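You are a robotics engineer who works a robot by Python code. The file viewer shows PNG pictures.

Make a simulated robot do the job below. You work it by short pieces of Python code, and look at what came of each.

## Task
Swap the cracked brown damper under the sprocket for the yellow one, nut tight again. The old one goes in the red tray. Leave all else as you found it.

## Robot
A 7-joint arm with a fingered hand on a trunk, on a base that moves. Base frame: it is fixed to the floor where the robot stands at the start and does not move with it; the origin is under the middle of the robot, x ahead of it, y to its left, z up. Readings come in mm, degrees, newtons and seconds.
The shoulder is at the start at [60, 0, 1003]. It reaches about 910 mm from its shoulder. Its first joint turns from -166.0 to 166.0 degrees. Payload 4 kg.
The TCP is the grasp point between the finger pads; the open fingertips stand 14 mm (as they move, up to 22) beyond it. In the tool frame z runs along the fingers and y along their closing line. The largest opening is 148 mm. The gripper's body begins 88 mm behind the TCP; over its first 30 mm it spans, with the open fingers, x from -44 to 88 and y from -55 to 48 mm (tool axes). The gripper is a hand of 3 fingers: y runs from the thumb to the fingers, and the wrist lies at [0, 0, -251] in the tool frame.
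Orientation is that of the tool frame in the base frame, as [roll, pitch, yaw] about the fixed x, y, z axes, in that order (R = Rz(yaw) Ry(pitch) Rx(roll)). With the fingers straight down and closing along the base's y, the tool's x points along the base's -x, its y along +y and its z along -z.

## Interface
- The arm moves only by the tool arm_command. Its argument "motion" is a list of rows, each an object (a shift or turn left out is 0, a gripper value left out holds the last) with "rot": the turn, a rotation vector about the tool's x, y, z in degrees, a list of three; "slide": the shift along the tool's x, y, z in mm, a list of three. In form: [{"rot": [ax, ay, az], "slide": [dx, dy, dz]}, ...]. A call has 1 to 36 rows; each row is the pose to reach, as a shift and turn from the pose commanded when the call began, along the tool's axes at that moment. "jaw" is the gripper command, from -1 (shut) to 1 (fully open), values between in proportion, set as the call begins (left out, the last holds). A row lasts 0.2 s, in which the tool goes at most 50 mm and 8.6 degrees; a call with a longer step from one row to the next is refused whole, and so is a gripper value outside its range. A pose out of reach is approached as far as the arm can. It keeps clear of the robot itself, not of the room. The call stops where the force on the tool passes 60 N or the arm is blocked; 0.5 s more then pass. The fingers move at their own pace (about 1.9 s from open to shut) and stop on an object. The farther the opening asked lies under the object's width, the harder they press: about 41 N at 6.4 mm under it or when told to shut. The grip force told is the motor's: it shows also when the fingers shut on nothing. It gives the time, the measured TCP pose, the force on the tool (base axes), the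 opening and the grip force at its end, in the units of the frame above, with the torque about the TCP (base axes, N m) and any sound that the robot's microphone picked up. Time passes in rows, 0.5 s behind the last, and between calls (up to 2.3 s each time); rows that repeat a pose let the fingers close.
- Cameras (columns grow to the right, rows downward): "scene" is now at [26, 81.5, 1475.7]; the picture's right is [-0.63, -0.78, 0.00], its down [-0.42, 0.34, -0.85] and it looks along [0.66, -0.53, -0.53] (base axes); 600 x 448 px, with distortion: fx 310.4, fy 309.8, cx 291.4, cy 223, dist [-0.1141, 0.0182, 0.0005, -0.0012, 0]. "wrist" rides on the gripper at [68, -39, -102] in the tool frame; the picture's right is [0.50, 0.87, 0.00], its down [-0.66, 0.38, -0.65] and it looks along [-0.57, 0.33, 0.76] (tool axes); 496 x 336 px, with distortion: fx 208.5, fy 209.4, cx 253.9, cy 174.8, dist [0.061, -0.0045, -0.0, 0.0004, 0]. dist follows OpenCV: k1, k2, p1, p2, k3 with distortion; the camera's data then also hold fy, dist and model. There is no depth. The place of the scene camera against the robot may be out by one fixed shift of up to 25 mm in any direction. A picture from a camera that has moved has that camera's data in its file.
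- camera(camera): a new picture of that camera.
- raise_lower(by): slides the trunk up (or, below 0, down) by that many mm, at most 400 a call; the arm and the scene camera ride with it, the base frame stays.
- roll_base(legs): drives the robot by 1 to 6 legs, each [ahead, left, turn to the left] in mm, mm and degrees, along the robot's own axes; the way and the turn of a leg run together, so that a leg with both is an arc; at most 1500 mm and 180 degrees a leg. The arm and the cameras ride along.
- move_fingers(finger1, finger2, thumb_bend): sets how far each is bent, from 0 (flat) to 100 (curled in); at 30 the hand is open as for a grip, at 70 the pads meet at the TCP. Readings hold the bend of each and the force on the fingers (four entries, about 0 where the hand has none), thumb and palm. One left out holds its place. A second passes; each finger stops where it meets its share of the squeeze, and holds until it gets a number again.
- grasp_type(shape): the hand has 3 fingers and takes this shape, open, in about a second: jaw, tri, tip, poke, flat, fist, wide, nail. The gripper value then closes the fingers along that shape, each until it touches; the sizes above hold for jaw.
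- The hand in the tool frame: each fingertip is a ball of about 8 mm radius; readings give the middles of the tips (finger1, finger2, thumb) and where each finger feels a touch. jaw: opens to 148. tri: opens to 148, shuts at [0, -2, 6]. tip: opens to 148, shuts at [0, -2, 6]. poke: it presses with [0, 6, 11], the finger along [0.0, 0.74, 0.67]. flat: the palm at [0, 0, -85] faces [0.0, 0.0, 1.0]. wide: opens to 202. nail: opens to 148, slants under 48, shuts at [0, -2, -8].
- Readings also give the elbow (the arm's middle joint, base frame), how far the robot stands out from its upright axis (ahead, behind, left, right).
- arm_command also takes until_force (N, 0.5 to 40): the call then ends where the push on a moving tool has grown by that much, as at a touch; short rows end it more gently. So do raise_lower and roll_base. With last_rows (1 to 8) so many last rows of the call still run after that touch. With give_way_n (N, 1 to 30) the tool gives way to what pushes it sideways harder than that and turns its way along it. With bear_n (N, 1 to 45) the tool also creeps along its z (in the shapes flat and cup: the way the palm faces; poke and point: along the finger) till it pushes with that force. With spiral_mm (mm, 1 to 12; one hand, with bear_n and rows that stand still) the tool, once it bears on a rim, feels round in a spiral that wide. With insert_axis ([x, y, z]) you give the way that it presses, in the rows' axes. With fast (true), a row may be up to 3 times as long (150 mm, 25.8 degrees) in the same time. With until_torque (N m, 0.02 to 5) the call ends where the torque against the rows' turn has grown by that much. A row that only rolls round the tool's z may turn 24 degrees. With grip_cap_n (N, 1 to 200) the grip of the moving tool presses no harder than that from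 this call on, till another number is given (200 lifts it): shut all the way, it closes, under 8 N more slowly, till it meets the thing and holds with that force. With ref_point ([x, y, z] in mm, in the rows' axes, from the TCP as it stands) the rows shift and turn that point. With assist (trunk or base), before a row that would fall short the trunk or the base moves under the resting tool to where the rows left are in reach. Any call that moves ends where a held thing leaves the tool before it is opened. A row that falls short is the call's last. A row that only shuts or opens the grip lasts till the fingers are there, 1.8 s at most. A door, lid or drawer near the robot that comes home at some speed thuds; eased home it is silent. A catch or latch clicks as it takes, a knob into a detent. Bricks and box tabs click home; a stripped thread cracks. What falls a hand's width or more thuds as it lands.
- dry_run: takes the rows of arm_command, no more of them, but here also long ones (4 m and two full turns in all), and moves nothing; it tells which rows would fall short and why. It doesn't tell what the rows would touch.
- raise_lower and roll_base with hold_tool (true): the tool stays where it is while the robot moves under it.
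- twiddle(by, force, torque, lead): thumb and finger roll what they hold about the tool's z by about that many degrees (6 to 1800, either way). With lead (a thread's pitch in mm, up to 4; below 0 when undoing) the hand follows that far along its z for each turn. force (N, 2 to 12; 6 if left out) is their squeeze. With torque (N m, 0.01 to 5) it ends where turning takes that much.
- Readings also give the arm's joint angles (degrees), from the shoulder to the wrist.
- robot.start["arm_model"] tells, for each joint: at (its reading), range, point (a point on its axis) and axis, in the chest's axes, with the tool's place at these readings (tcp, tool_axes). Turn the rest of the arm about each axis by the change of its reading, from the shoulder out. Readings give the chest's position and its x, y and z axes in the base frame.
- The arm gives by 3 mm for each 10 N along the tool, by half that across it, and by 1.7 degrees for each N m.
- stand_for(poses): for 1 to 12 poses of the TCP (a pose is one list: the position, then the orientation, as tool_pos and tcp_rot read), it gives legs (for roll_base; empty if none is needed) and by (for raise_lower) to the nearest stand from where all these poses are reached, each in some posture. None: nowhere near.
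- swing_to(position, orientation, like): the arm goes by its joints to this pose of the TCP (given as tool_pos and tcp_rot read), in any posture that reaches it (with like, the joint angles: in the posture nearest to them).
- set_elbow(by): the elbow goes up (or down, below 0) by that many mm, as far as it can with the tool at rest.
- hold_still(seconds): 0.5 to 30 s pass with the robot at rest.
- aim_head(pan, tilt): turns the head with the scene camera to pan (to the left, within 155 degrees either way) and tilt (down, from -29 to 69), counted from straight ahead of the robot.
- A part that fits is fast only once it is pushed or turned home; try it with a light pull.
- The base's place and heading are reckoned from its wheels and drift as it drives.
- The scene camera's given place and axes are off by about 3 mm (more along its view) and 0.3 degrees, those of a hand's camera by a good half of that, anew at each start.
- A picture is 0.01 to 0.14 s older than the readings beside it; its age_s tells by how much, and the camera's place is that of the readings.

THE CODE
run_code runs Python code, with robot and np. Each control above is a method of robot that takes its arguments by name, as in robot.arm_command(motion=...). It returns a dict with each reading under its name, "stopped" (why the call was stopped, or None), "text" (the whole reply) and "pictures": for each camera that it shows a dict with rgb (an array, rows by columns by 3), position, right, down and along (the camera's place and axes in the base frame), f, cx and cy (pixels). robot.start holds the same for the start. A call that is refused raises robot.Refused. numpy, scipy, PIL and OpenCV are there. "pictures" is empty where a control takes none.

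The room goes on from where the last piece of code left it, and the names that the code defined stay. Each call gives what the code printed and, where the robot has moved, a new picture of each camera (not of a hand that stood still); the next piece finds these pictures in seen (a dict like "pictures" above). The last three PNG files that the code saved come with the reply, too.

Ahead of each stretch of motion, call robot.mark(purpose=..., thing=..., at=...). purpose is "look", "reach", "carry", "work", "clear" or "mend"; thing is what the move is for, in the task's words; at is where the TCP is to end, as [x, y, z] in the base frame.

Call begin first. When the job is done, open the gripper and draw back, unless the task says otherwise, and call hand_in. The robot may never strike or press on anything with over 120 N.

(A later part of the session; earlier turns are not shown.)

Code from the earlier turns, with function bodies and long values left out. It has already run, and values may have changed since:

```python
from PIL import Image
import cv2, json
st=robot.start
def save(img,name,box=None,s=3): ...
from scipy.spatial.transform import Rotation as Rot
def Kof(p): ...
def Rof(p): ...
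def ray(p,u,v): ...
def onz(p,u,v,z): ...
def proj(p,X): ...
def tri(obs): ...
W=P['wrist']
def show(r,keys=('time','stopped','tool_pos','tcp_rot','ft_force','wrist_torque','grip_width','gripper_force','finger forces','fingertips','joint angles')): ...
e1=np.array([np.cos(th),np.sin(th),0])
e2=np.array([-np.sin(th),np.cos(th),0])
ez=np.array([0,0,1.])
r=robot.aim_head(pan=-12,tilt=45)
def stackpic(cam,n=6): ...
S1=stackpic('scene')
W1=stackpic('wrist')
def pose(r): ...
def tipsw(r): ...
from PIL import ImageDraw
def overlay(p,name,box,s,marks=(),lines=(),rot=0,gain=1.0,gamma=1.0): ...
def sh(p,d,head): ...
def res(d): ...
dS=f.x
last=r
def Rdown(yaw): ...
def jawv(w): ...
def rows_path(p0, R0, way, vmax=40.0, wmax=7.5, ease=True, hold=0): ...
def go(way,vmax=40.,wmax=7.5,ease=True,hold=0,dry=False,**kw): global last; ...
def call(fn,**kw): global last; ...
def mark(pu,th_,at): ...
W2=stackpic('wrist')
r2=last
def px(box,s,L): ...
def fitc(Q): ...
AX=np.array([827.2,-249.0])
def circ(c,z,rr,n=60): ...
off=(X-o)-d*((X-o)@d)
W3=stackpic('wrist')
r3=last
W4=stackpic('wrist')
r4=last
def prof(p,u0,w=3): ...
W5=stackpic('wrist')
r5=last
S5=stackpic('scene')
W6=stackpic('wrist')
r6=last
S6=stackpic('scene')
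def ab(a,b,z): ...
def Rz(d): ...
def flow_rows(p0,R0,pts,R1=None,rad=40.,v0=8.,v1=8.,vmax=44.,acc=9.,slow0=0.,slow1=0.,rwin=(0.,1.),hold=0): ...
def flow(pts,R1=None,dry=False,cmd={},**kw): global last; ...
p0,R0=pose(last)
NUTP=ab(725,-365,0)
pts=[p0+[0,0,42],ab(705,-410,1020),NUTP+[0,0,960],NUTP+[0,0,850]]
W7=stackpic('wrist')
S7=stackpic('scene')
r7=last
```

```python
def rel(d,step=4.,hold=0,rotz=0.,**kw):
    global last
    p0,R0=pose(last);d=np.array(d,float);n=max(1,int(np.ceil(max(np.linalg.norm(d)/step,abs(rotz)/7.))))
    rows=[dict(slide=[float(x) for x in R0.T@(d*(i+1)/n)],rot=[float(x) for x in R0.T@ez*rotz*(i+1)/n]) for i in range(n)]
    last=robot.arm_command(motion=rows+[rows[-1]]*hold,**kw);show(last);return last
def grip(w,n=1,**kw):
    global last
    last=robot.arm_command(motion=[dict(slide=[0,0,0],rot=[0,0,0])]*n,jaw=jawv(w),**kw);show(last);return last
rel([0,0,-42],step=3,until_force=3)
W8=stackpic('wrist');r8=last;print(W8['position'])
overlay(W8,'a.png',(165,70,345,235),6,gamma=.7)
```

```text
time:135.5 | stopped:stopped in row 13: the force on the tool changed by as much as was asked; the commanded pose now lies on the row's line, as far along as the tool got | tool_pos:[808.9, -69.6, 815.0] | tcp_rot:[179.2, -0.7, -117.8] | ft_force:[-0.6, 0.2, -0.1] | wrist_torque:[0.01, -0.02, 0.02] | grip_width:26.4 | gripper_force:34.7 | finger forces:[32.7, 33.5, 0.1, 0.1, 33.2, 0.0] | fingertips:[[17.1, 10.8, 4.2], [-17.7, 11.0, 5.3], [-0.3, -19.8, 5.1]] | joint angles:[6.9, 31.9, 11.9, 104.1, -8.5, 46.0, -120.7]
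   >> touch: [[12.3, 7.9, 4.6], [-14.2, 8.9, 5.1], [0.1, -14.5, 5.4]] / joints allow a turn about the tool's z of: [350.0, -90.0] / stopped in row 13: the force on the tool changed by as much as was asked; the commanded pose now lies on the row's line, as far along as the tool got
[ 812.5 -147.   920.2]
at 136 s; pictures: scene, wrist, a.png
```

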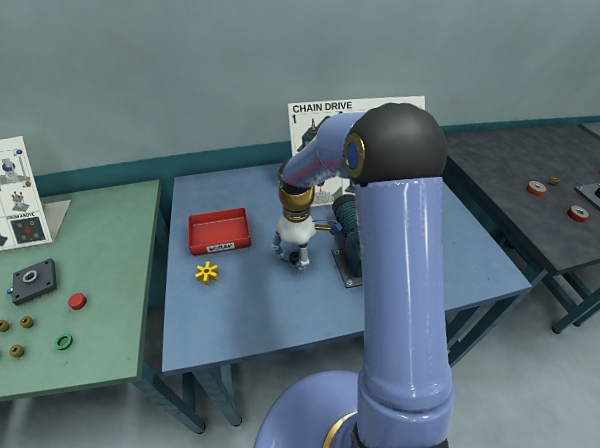

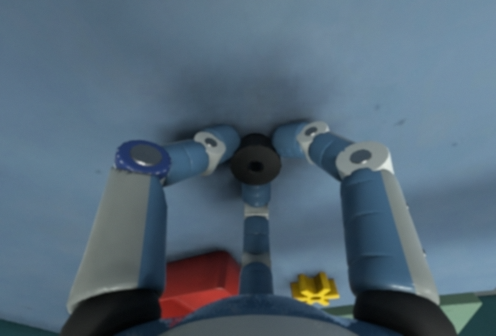

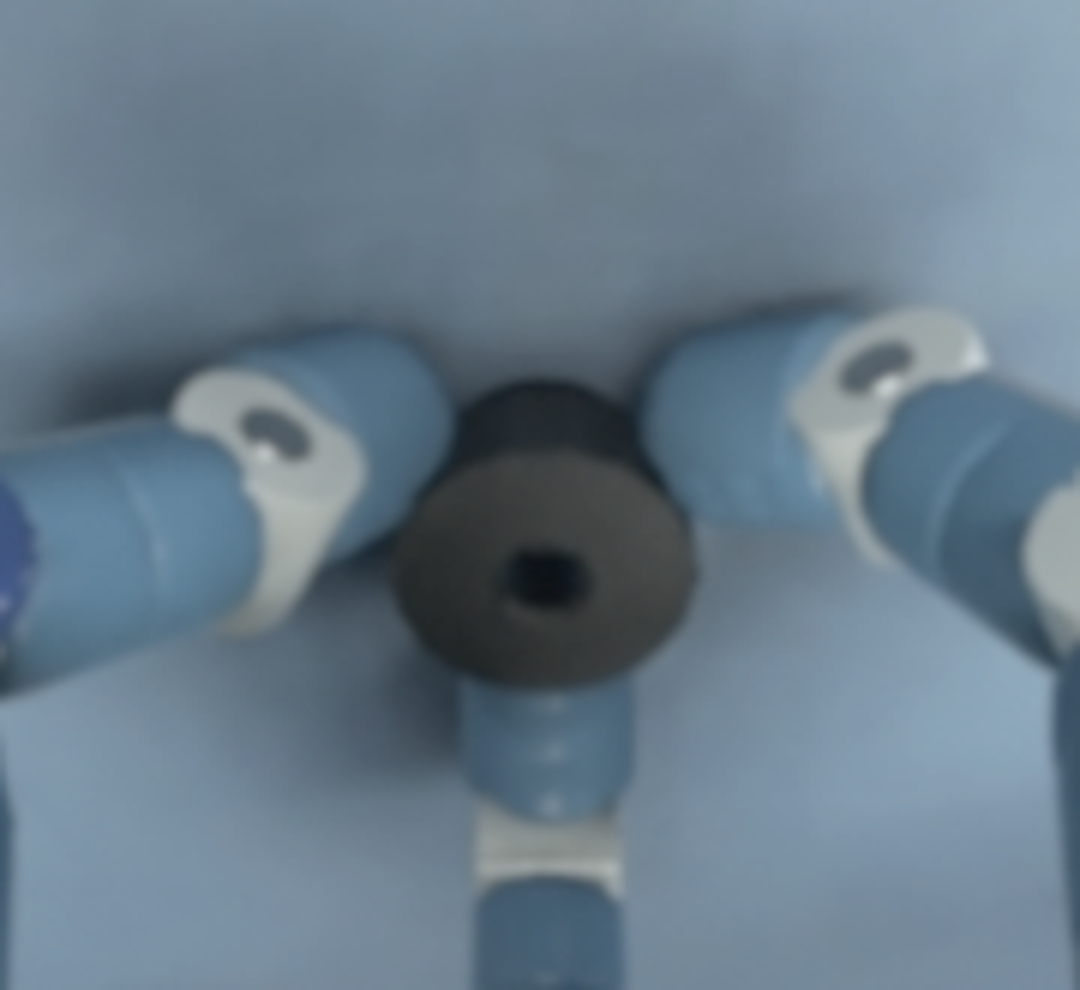

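```python
nut_park=pose(last)
AXT=np.array([829.3,-248.7]);YAW=-120.
mark('clear','nut',nut_park[0]+[0,0,30])
grip(50)
mark('reach','sprocket',np.r_[AXT,960])
p0,R0=pose(last)
pts=[p0+[0,0,150],ab(700,-430,1020),np.r_[AXT,1025],np.r_[AXT,960]]
flow(pts,Rdown(YAW),rad=[60,50,30],slow0=10,slow1=15,v1=6,hold=1,rwin=(.1,.7))
W9=stackpic('wrist');S9=stackpic('scene');r9=last;print(W9['position'])
overlay(W9,'a.png',(165,70,345,235),6,gamma=.8)
overlay(S9,'b.png',(345,180,415,260),12,gamma=.7)
```

```text
time:136.8 | stopped:None | tool_pos:[808.9, -69.5, 815.1] | tcp_rot:[179.2, -0.7, -117.8] | ft_force:[0.3, -0.7, 1.1] | wrist_torque:[0.0, 0.0, 0.01] | grip_width:51.3 | gripper_force:0.0 | finger forces:[0.0, 0.0, 0.0, 0.1, 0.1, 0.1] | fingertips:[[29.0, 16.9, 5.2], [-29.0, 17.1, 5.9], [-0.4, -32.5, 5.8]] | joint angles:[6.9, 31.9, 11.9, 104.0, -8.5, 46.0, -120.7]
   >> mean force: [0.03, -0.04, 0.12] / joints allow a turn about the tool's z of: [350.0, -90.0]
time:140.4 | stopped:None | tool_pos:[829.4, -247.9, 959.8] | tcp_rot:[179.7, -0.2, -119.7] | ft_force:[0.3, 0.0, 1.0] | wrist_torque:[-0.02, -0.01, -0.02] | grip_width:51.7 | gripper_force:0.0 | finger forces:[0.0, 0.0, 0.0, 0.0, 0.0, 0.0] | fingertips:[[29.1, 16.2, 5.8], [-29.0, 17.1, 5.9], [-0.4, -32.5, 5.8]] | joint angles:[26.6, 16.1, 7.1, 99.4, -2.1, 65.0, -146.9]
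   >> joints allow a turn about the tool's z of: [360.0, -30.0]
[ 829.8 -325.5 1062.5]
at 140 s; pictures: scene, wrist, a.png, b.png
```

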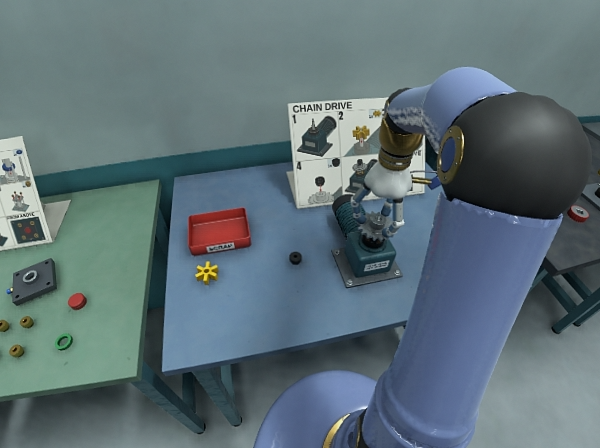

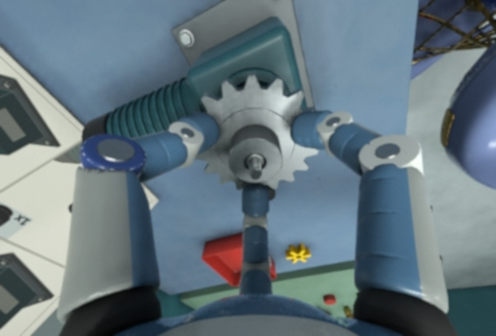

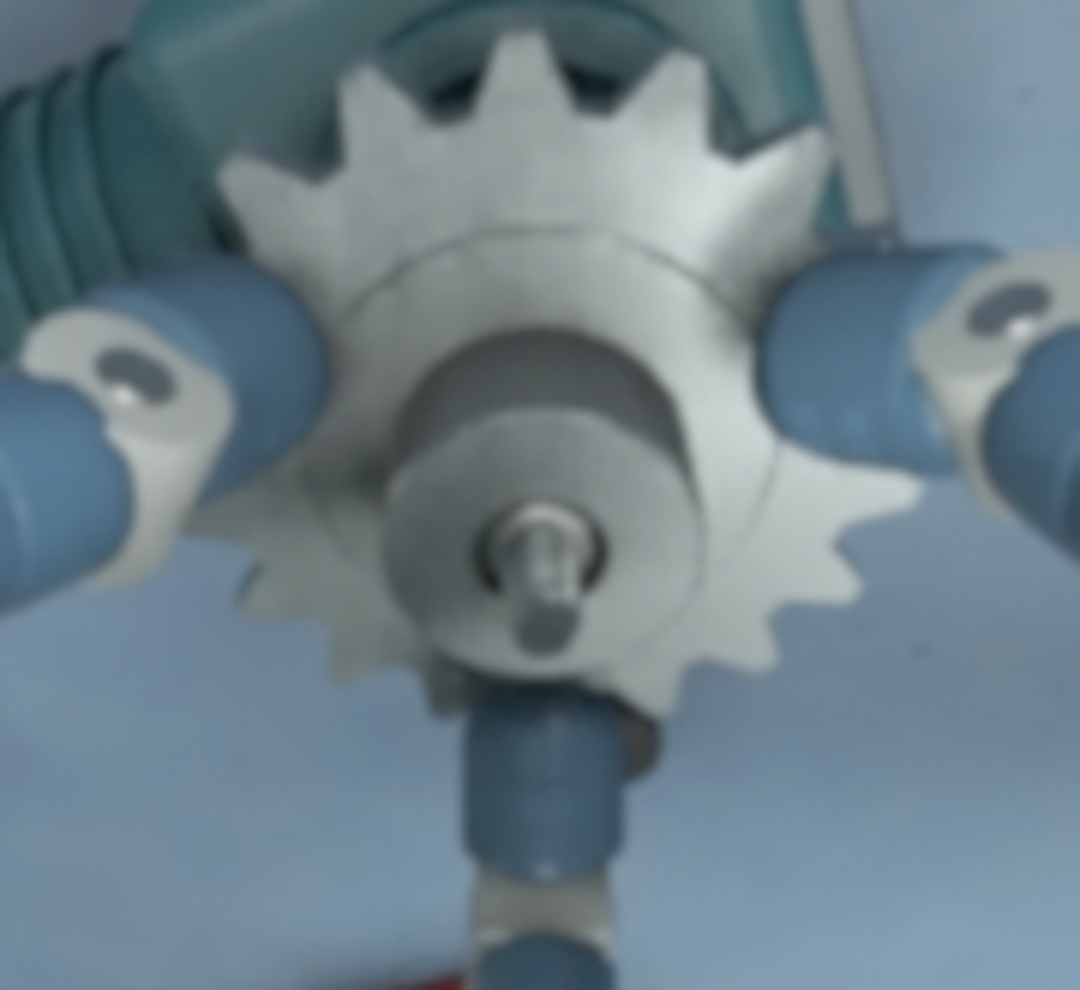

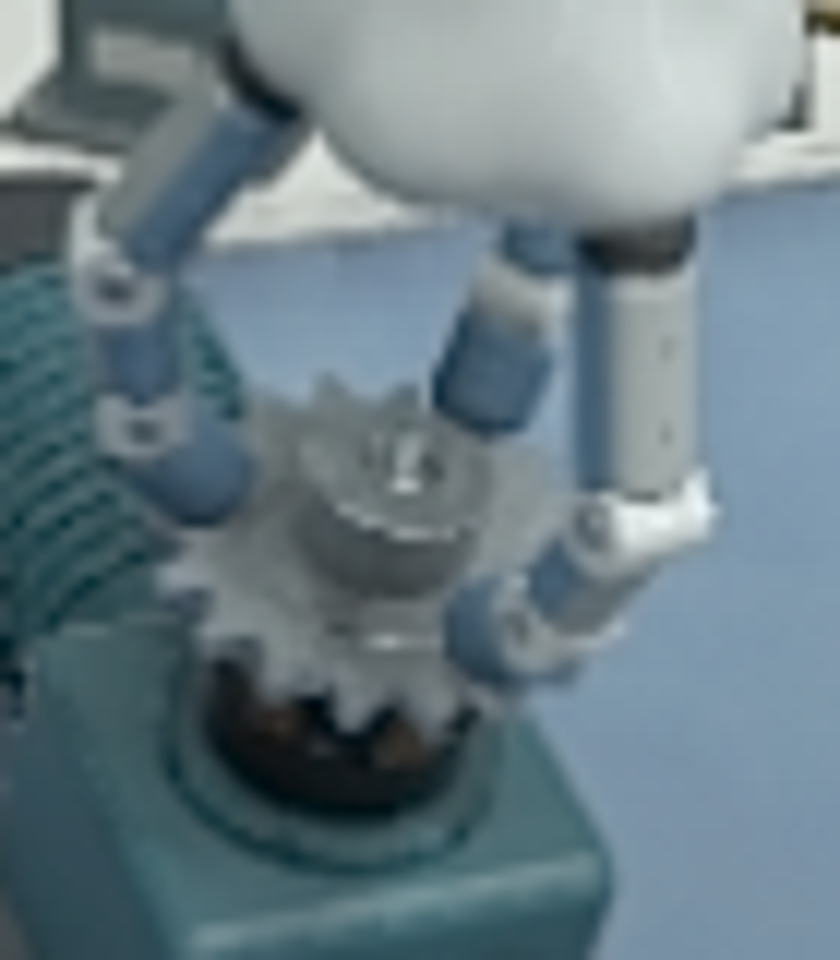

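```python
prs=[(W,st),(W1,r),(W2,r2),(W3,r3),(W4,r4),(W5,r5),(W6,r6),(W7,r7),(W8,r8),(W9,r9)]
Cp=np.array([pose(b)[1].T@(a['position']-pose(b)[0]) for a,b in prs]);Cr=np.array([Rot.from_matrix(pose(b)[1].T@Rof(a)).as_rotvec(degrees=True) for a,b in prs])
print(Cp.mean(0),Cp.std(0),Cr.mean(0),Cr.std(0))
Rc=Rot.from_rotvec(Cr.mean(0),degrees=True).as_matrix()
CT=dict(W9);CT.update(position=Cp.mean(0),right=Rc[:,0],down=Rc[:,1],along=Rc[:,2])
rimn=px((165,70),6,[(394,572),(697,572),(546,690),(546,451),(435,490),(657,490),(440,660),(652,660)])
for z in (-6,-4,-2): print('nut',z,fitc(np.array([onz(CT,*q,z) for q in rimn])))
rimh=px((165,70),6,[(383,535),(707,535),(545,408),(545,680),(430,445),(660,445),(430,640),(660,640)])
for z in (-2,0,2,4): print('hub',z,fitc(np.array([onz(CT,*q,z) for q in rimh])))
mark('reach','sprocket',np.r_[AXT,960])
grip(0,n=2,grip_cap_n=25)
W10=stackpic('wrist');r10=last
overlay(W10,'a.png',(165,70,345,235),6,gamma=.8)
```

```text
[  67.76  -38.44 -103.44] [0.7  1.07 0.67] [-36.94 -21.33  57.37] [0.06 0.1  0.07]
nut -6 (array([1.08, 1.12]), 15.08, 0.15)
nut -4 (array([-0.29,  1.93]), 15.39, 0.16)
nut -2 (array([-1.66,  2.74]), 15.7, 0.16)
hub -2 (array([1.2 , 0.98]), 16.86, 0.27)
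hub 0 (array([-0.11,  1.76]), 17.19, 0.28)
hub 2 (array([-1.43,  2.53]), 17.53, 0.28)
hub 4 (array([-2.74,  3.31]), 17.86, 0.29)
time:142.0 | stopped:None | tool_pos:[829.1, -248.1, 959.5] | tcp_rot:[179.7, -0.2, -119.7] | ft_force:[0.2, -0.5, 0.6] | wrist_torque:[-0.03, 0.01, -0.02] | grip_width:29.7 | gripper_force:17.3 | finger forces:[16.6, 14.9, 0.1, 0.1, 15.6, 0.0] | fingertips:[[18.2, 11.2, 5.5], [-19.0, 11.6, 4.2], [-0.4, -22.2, 5.4]] | joint angles:[26.6, 16.0, 7.1, 99.5, -2.2, 64.9, -146.9]
   >> mean force: [-0.21, -0.44, 0.03] / touch: [[14.7, 8.0, 6.3], [-14.7, 9.2, 5.1], [-0.3, -17.5, 4.8]] / joints allow a turn about the tool's z of: [360.0, -30.0]
at 142 s; pictures: scene, wrist, a.png
```

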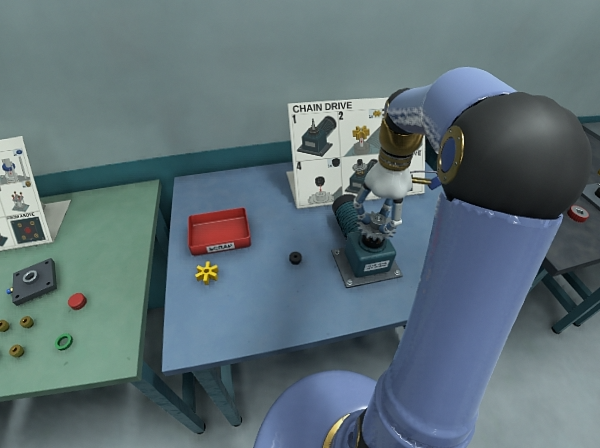

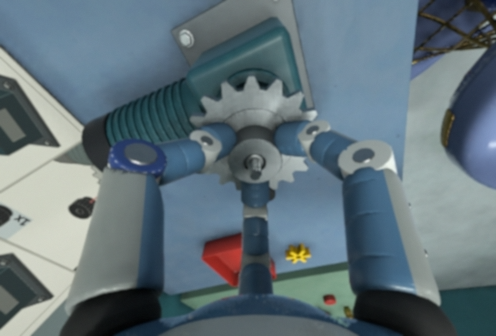

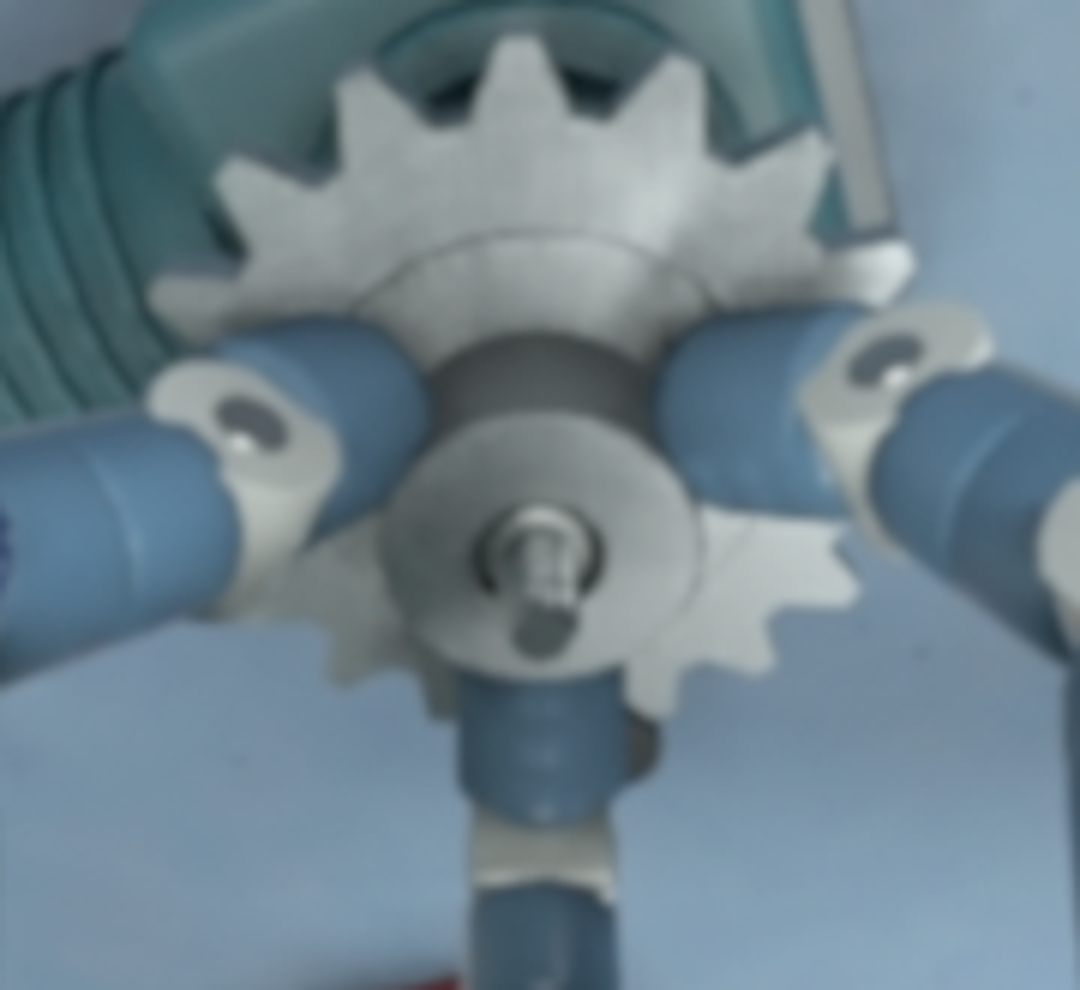

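```python
spr_pick=pose(last)
SPRP=ab(615,-350,0)
mark('carry','sprocket',SPRP+[0,0,846])
rel([0,0,76],step=5,until_force=14)
W11=stackpic('wrist');S11=stackpic('scene');r11=last
overlay(W11,'a.png',(165,30,345,235),5,gamma=.8)
overlay(S11,'b.png',(345,165,415,260),11,gamma=.6)
```

```text
time:145.7 | stopped:None | tool_pos:[828.6, -248.6, 1036.5] | tcp_rot:[179.7, -0.2, -119.7] | ft_force:[0.2, 0.0, -4.2] | wrist_torque:[-0.02, -0.02, -0.01] | grip_width:29.4 | gripper_force:24.6 | finger forces:[22.9, 21.4, 0.0, 0.1, 22.1, 0.0] | fingertips:[[18.2, 11.2, 5.5], [-19.0, 11.6, 4.2], [0.6, -21.2, 5.2]] | joint angles:[26.7, 13.1, 7.3, 89.8, -1.7, 77.6, -147.2]
   >> touch: [[14.0, 8.4, 5.2], [-15.5, 8.6, 5.0], [0.1, -16.6, 5.5]] / joints allow a turn about the tool's z of: [330.0, -30.0]
at 146 s; pictures: scene, wrist, a.png, b.png
```

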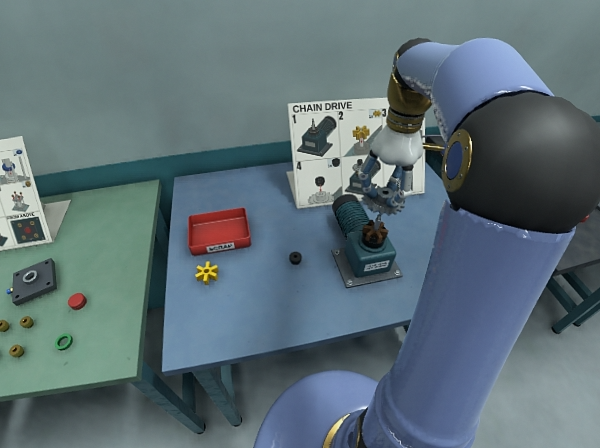

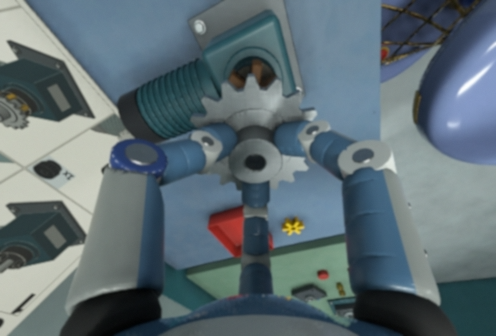

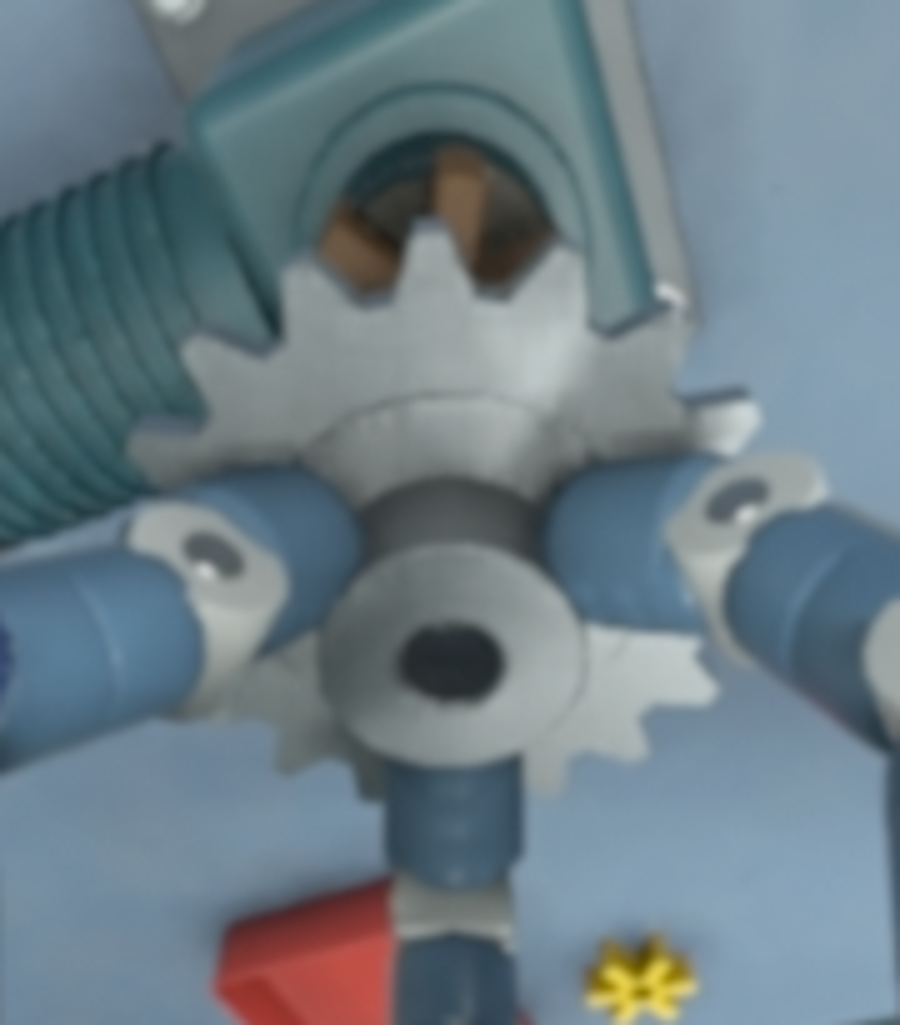

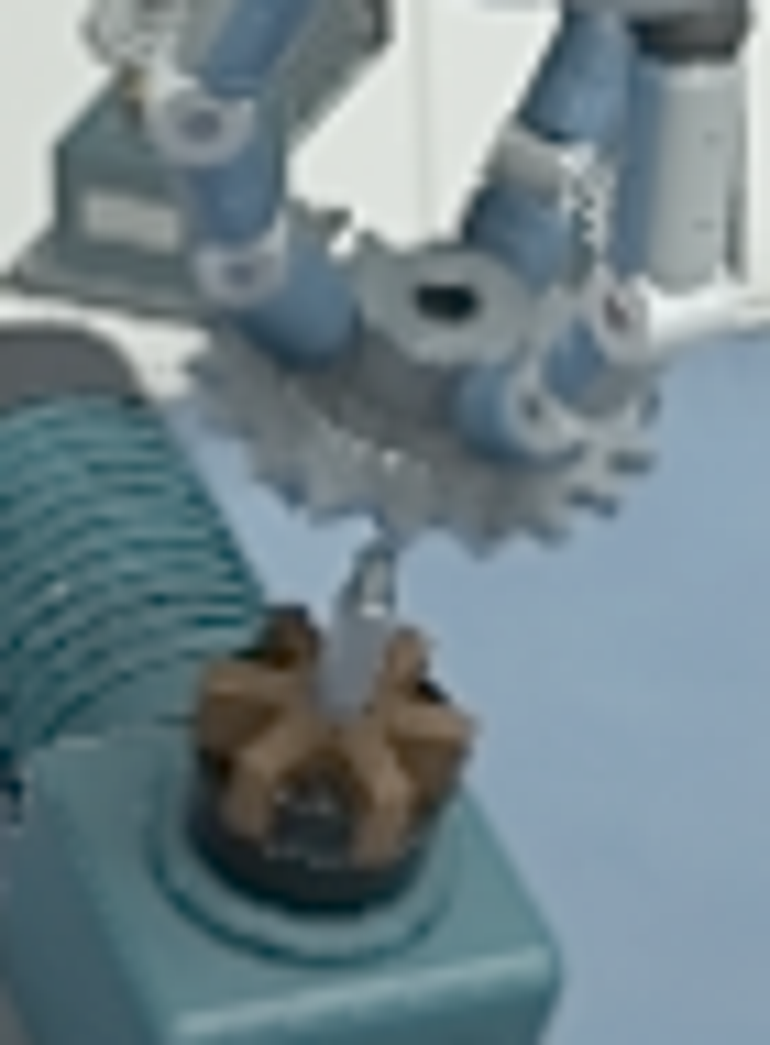

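```python
p0,R0=pose(last)
pts=[ab(635,-400,1040),SPRP+[0,0,970],SPRP+[0,0,868]]
print(flow(pts,dry=True,rad=[60,60],vmax=38))
flow(pts,rad=[60,60],vmax=38,acc=7,hold=1)
W12=stackpic('wrist');S12=stackpic('scene');r12=last
rel([0,0,-45],step=3,until_force=5)
W13=stackpic('wrist');S13=stackpic('scene');r13=last
overlay(W13,'a.png',(165,70,345,235),6,gamma=.8)
overlay(S13,'b.png',(255,230,355,330),10,gamma=.7)
```

```text
(12, 'every row is in reach\nfingertips at the last pose, as now bent (base frame): [[684.0, -106.0, 862.0], [702.0, -74.0, 863.0], [720.0, -107.0, 863.0]]')
time:148.5 | stopped:None | tool_pos:[702.5, -95.4, 866.4] | tcp_rot:[179.7, -0.2, -119.7] | ft_force:[-0.6, -0.6, -5.0] | wrist_torque:[-0.01, -0.01, 0.01] | grip_width:29.4 | gripper_force:25.0 | finger forces:[22.9, 22.2, 0.1, 0.0, 24.2, 0.0] | fingertips:[[18.9, 10.1, 5.7], [-19.0, 11.6, 4.2], [0.6, -21.2, 5.2]] | joint angles:[10.4, 11.5, 17.7, 125.2, -4.7, 44.2, -117.7]
   >> touch: [[14.6, 8.1, 6.1], [-15.4, 8.8, 4.3], [0.3, -17.4, 5.4]] / joints allow a turn about the tool's z of: [300.0, -60.0]
time:151.2 | stopped:stopped in row 11: the force on the tool changed by as much as was asked; the commanded pose now lies on the row's line, as far along as the tool got | tool_pos:[702.8, -96.0, 840.4] | tcp_rot:[179.7, -0.2, -119.7] | ft_force:[-0.4, 0.4, -3.2] | wrist_torque:[-0.04, 0.01, 0.02] | grip_width:29.3 | gripper_force:25.4 | finger forces:[23.3, 23.7, 0.0, 0.1, 24.2, 0.0] | fingertips:[[17.6, 9.8, 6.6], [-19.0, 11.6, 4.2], [0.6, -21.2, 5.2]] | joint angles:[9.8, 14.7, 17.1, 126.8, -6.6, 39.5, -116.1]
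   >> touch: [[13.3, 8.1, 6.4], [-14.9, 9.4, 5.1], [-0.4, -16.6, 5.0]] / joints allow a turn about the tool's z of: [350.0, -110.0] / stopped in row 11: the force on the tool changed by as much as was asked; the commanded pose now lies on the row's line, as far along as the tool got
at 151 s; pictures: scene, wrist, a.png, b.png
```

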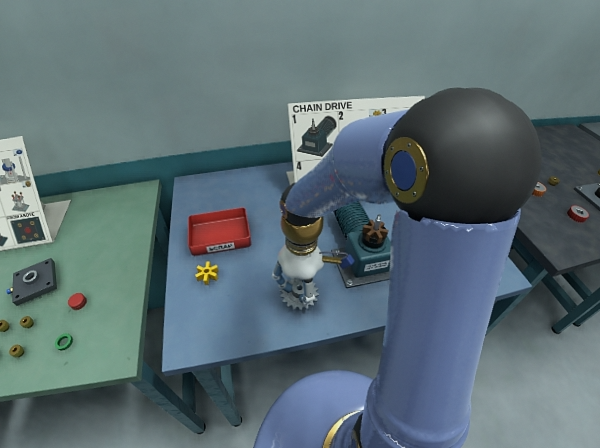

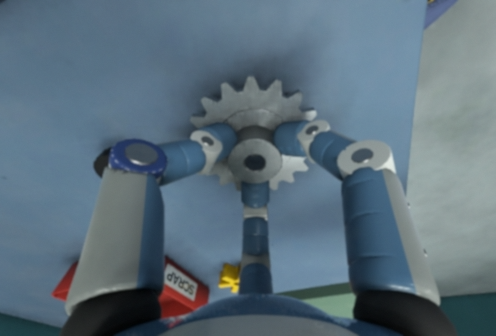

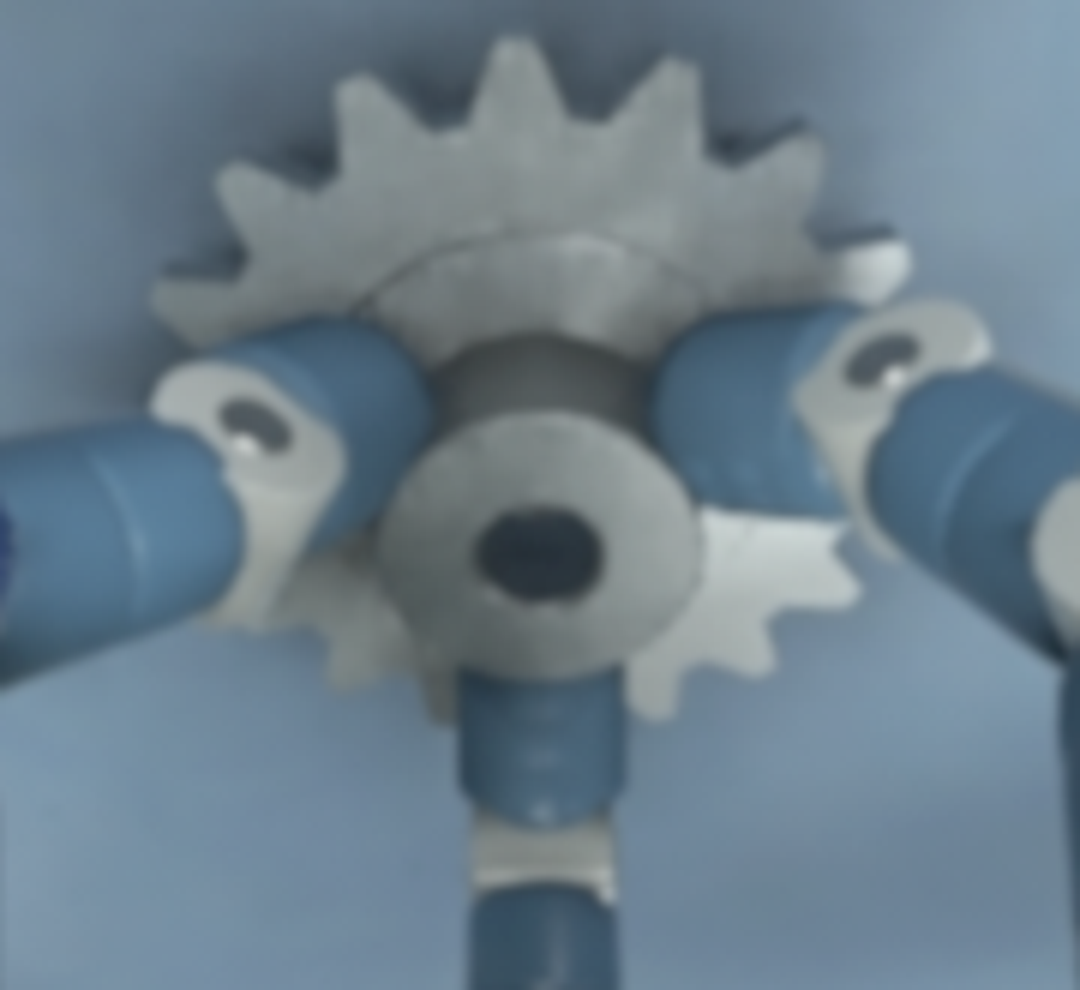

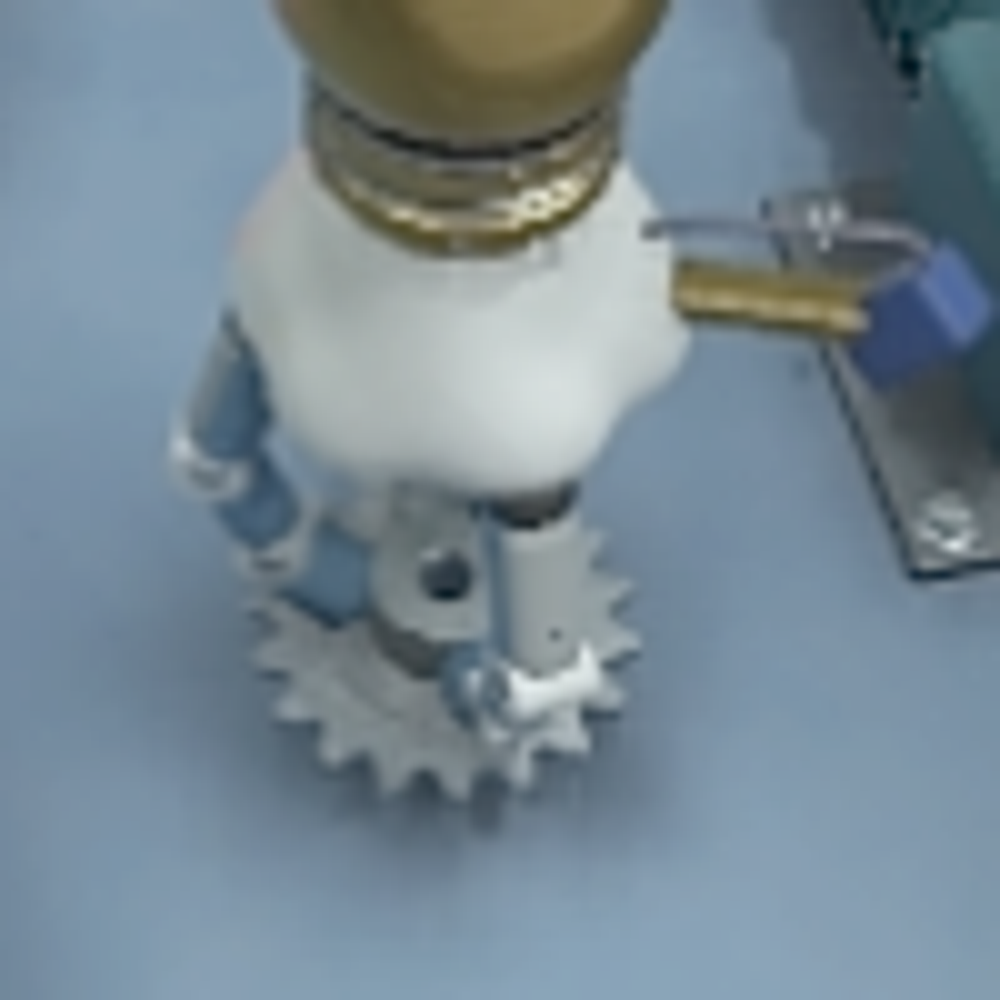

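```python
spr_park=pose(last)
S13=stackpic('scene',12)
def fixS(p):
    q=sh(p,dS,22.3);q['position']=q['position']+off;return q
def topview(p,c,z,half=45,s=10,gamma=.7):
    # picture warped onto a level plane; up = base +x, left = base +y
    n=int(2*half*s);g=(np.arange(n)+.5)/s-half
    Y,X=np.meshgrid(c[1]-g,c[0]-g);uv=proj(p,np.c_[X.ravel(),Y.ravel(),np.full(n*n,z)]).astype(np.float32).reshape(n,n,2)
    a=cv2.remap(p['rgb'],uv[...,0],uv[...,1],cv2.INTER_CUBIC);return (255*(a/255.)**gamma).astype(np.uint8)
def polar(img,half,s,rs=(10,20,30)):
    im=Image.fromarray(img);d=ImageDraw.Draw(im);c=half*s
    for rr in rs:d.ellipse([c-rr*s,c-rr*s,c+rr*s,c+rr*s],outline=(0,255,0))
    for a in range(0,360,10):
        t=np.radians(a);r1=(half-8)*s;r2=(half-(3 if a%30==0 else 6))*s
        d.line([c-r1*np.sin(t),c-r1*np.cos(t),c-r2*np.sin(t),c-r2*np.cos(t)],fill=(255,0,0))
        if a%30==0:d.text((c-r2*np.sin(t)*.97-8,c-r2*np.cos(t)*.97),str(a),fill=(255,255,0))
    d.line([c-8,c,c+8,c],fill=(255,0,0));d.line([c,c-8,c,c+8],fill=(255,0,0));return im
overlay(S13,'a.png',(355,208,400,255),20,gamma=.55)
polar(topview(fixS(S13),AX,930,gamma=.55),45,10).save('b.png')
YEL=tri([(fixS(S1),206.2,270.1),(W7,741/2.4-.5,647/2.4-.5)]);print(YEL)
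polar(topview(fixS(S13),YEL[0],YEL[0][2]),45,10).save('c.png')
```

```text
(array([725.82, 130.32, 820.15]), [1.1, 1.1])
at 151 s; pictures: a.png, b.png, c.png
```

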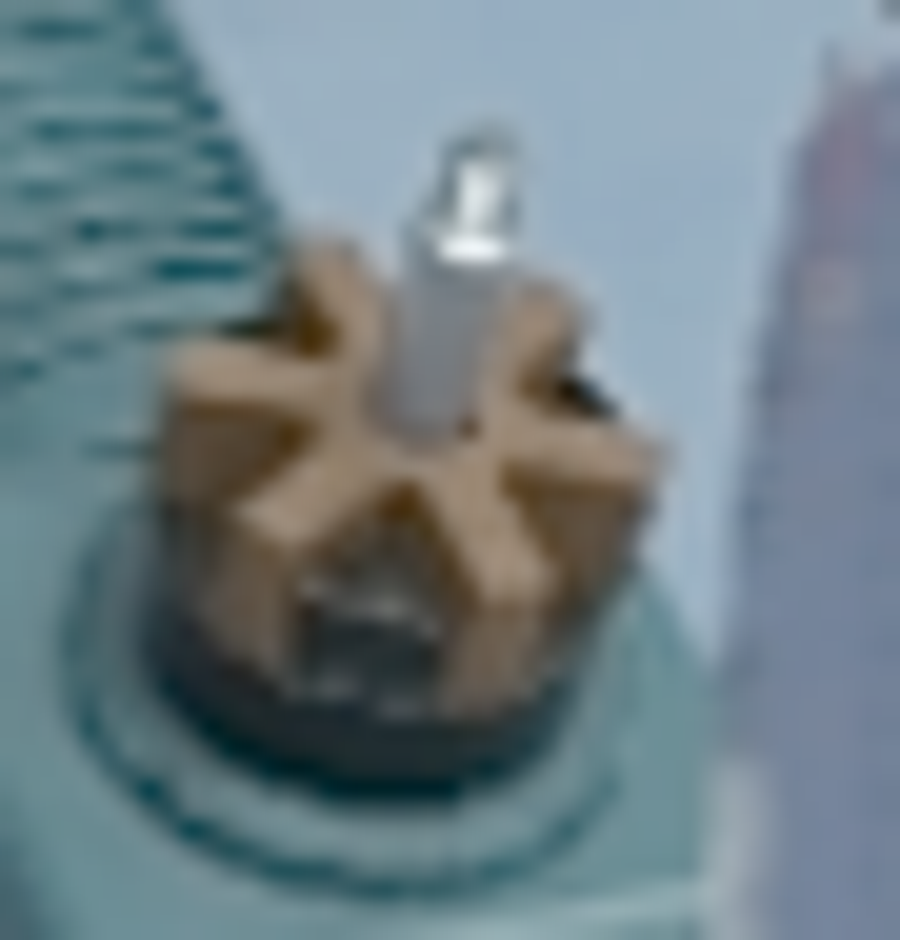

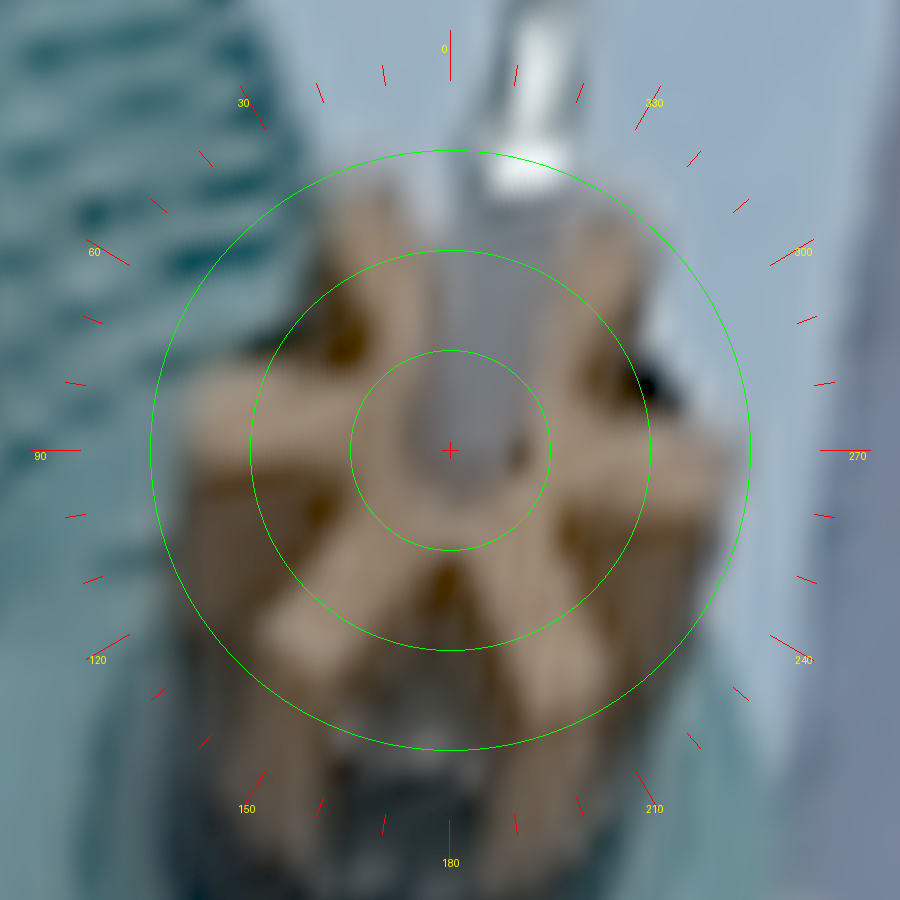

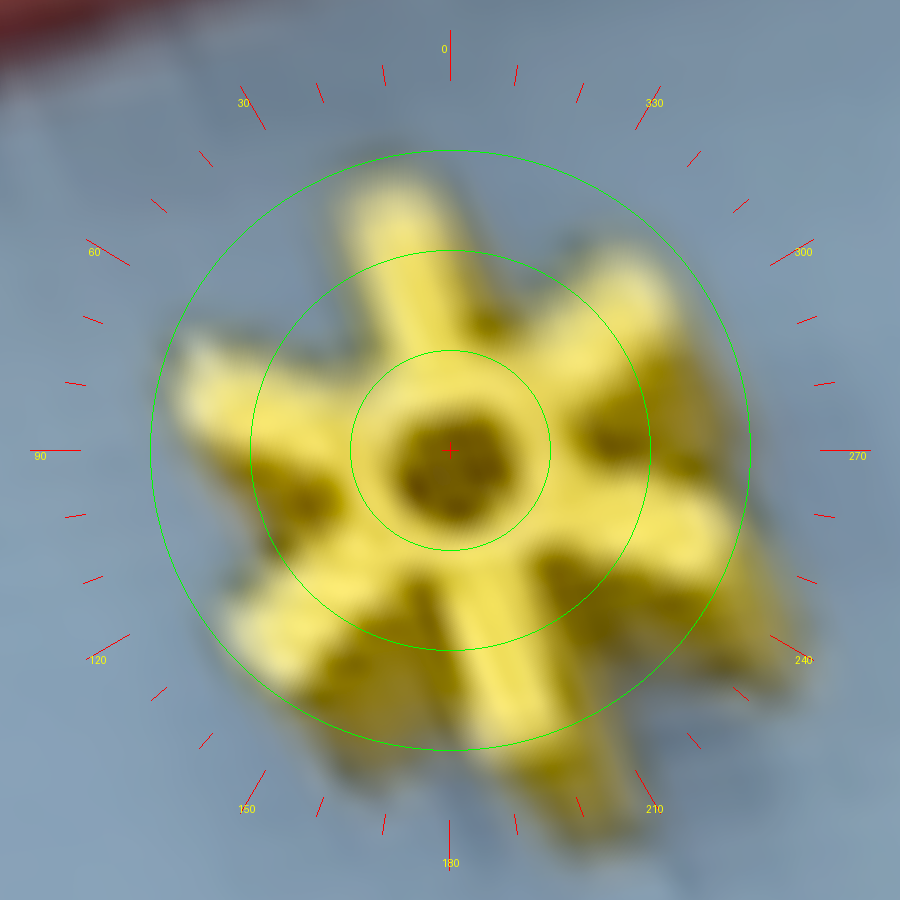

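```python
mark('clear','sprocket',spr_park[0]+[0,0,30])
grip(62)
Wsp=stackpic('wrist')
mark('reach','brown damper',np.r_[AXT,930])
p0,R0=pose(last)
pts=[p0+[0,0,130],ab(640,-420,1015),np.r_[AXT,1020],np.r_[AXT,972]]
print(flow(pts,Rdown(-216),dry=True,rad=[60,50,30],slow0=8,v1=6,rwin=(.02,.9)))
flow(pts,Rdown(-216),rad=[60,50,30],slow0=8,v1=6,hold=1,rwin=(.02,.9))
W14=stackpic('wrist');S14=stackpic('scene');r14=last
overlay(W14,'a.png',(185,60,325,190),8,gamma=.7)
polar(topview(W14,AXT,930,gamma=.6),45,10).save('b.png')
overlay(Wsp,'c.png',(165,70,345,235),6,gamma=.8)
```

```text
time:152.7 | stopped:None | tool_pos:[703.4, -97.3, 840.9] | tcp_rot:[179.7, -0.2, -119.7] | ft_force:[-0.2, -0.5, -0.4] | wrist_torque:[0.01, 0.0, 0.02] | grip_width:62.4 | gripper_force:0.1 | finger forces:[0.0, 0.1, 0.0, 0.0, 0.0, 0.2] | fingertips:[[34.7, 19.0, 6.6], [-34.5, 20.0, 6.7], [0.1, -39.7, 5.9]] | joint angles:[9.9, 14.8, 17.1, 126.9, -6.5, 39.4, -116.3]
   >> mean force: [0.03, 0.4, 0.03] / joints allow a turn about the tool's z of: [350.0, -110.0]
(19, 'every row is in reach\nfingertips at the last pose, as now bent (base frame): [[811.0, -213.0, 967.0], [866.0, -252.0, 967.0], [804.0, -279.0, 967.0]]')
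time:157.1 | stopped:None | tool_pos:[826.6, -249.3, 971.9] | tcp_rot:[179.9, 0.2, 144.0] | ft_force:[-0.6, 0.8, 0.2] | wrist_torque:[-0.04, -0.02, -0.01] | grip_width:62.6 | gripper_force:0.0 | finger forces:[0.0, 0.0, 0.0, 0.0, 0.0, 0.1] | fingertips:[[34.7, 19.0, 6.6], [-34.5, 20.0, 6.7], [0.1, -39.7, 5.9]] | joint angles:[21.9, 14.6, 1.4, 99.2, -0.4, 66.0, -52.1]
   >> joints allow a turn about the tool's z of: [230.0, -130.0]
at 157 s; pictures: scene, wrist, a.png, b.png, c.png
```

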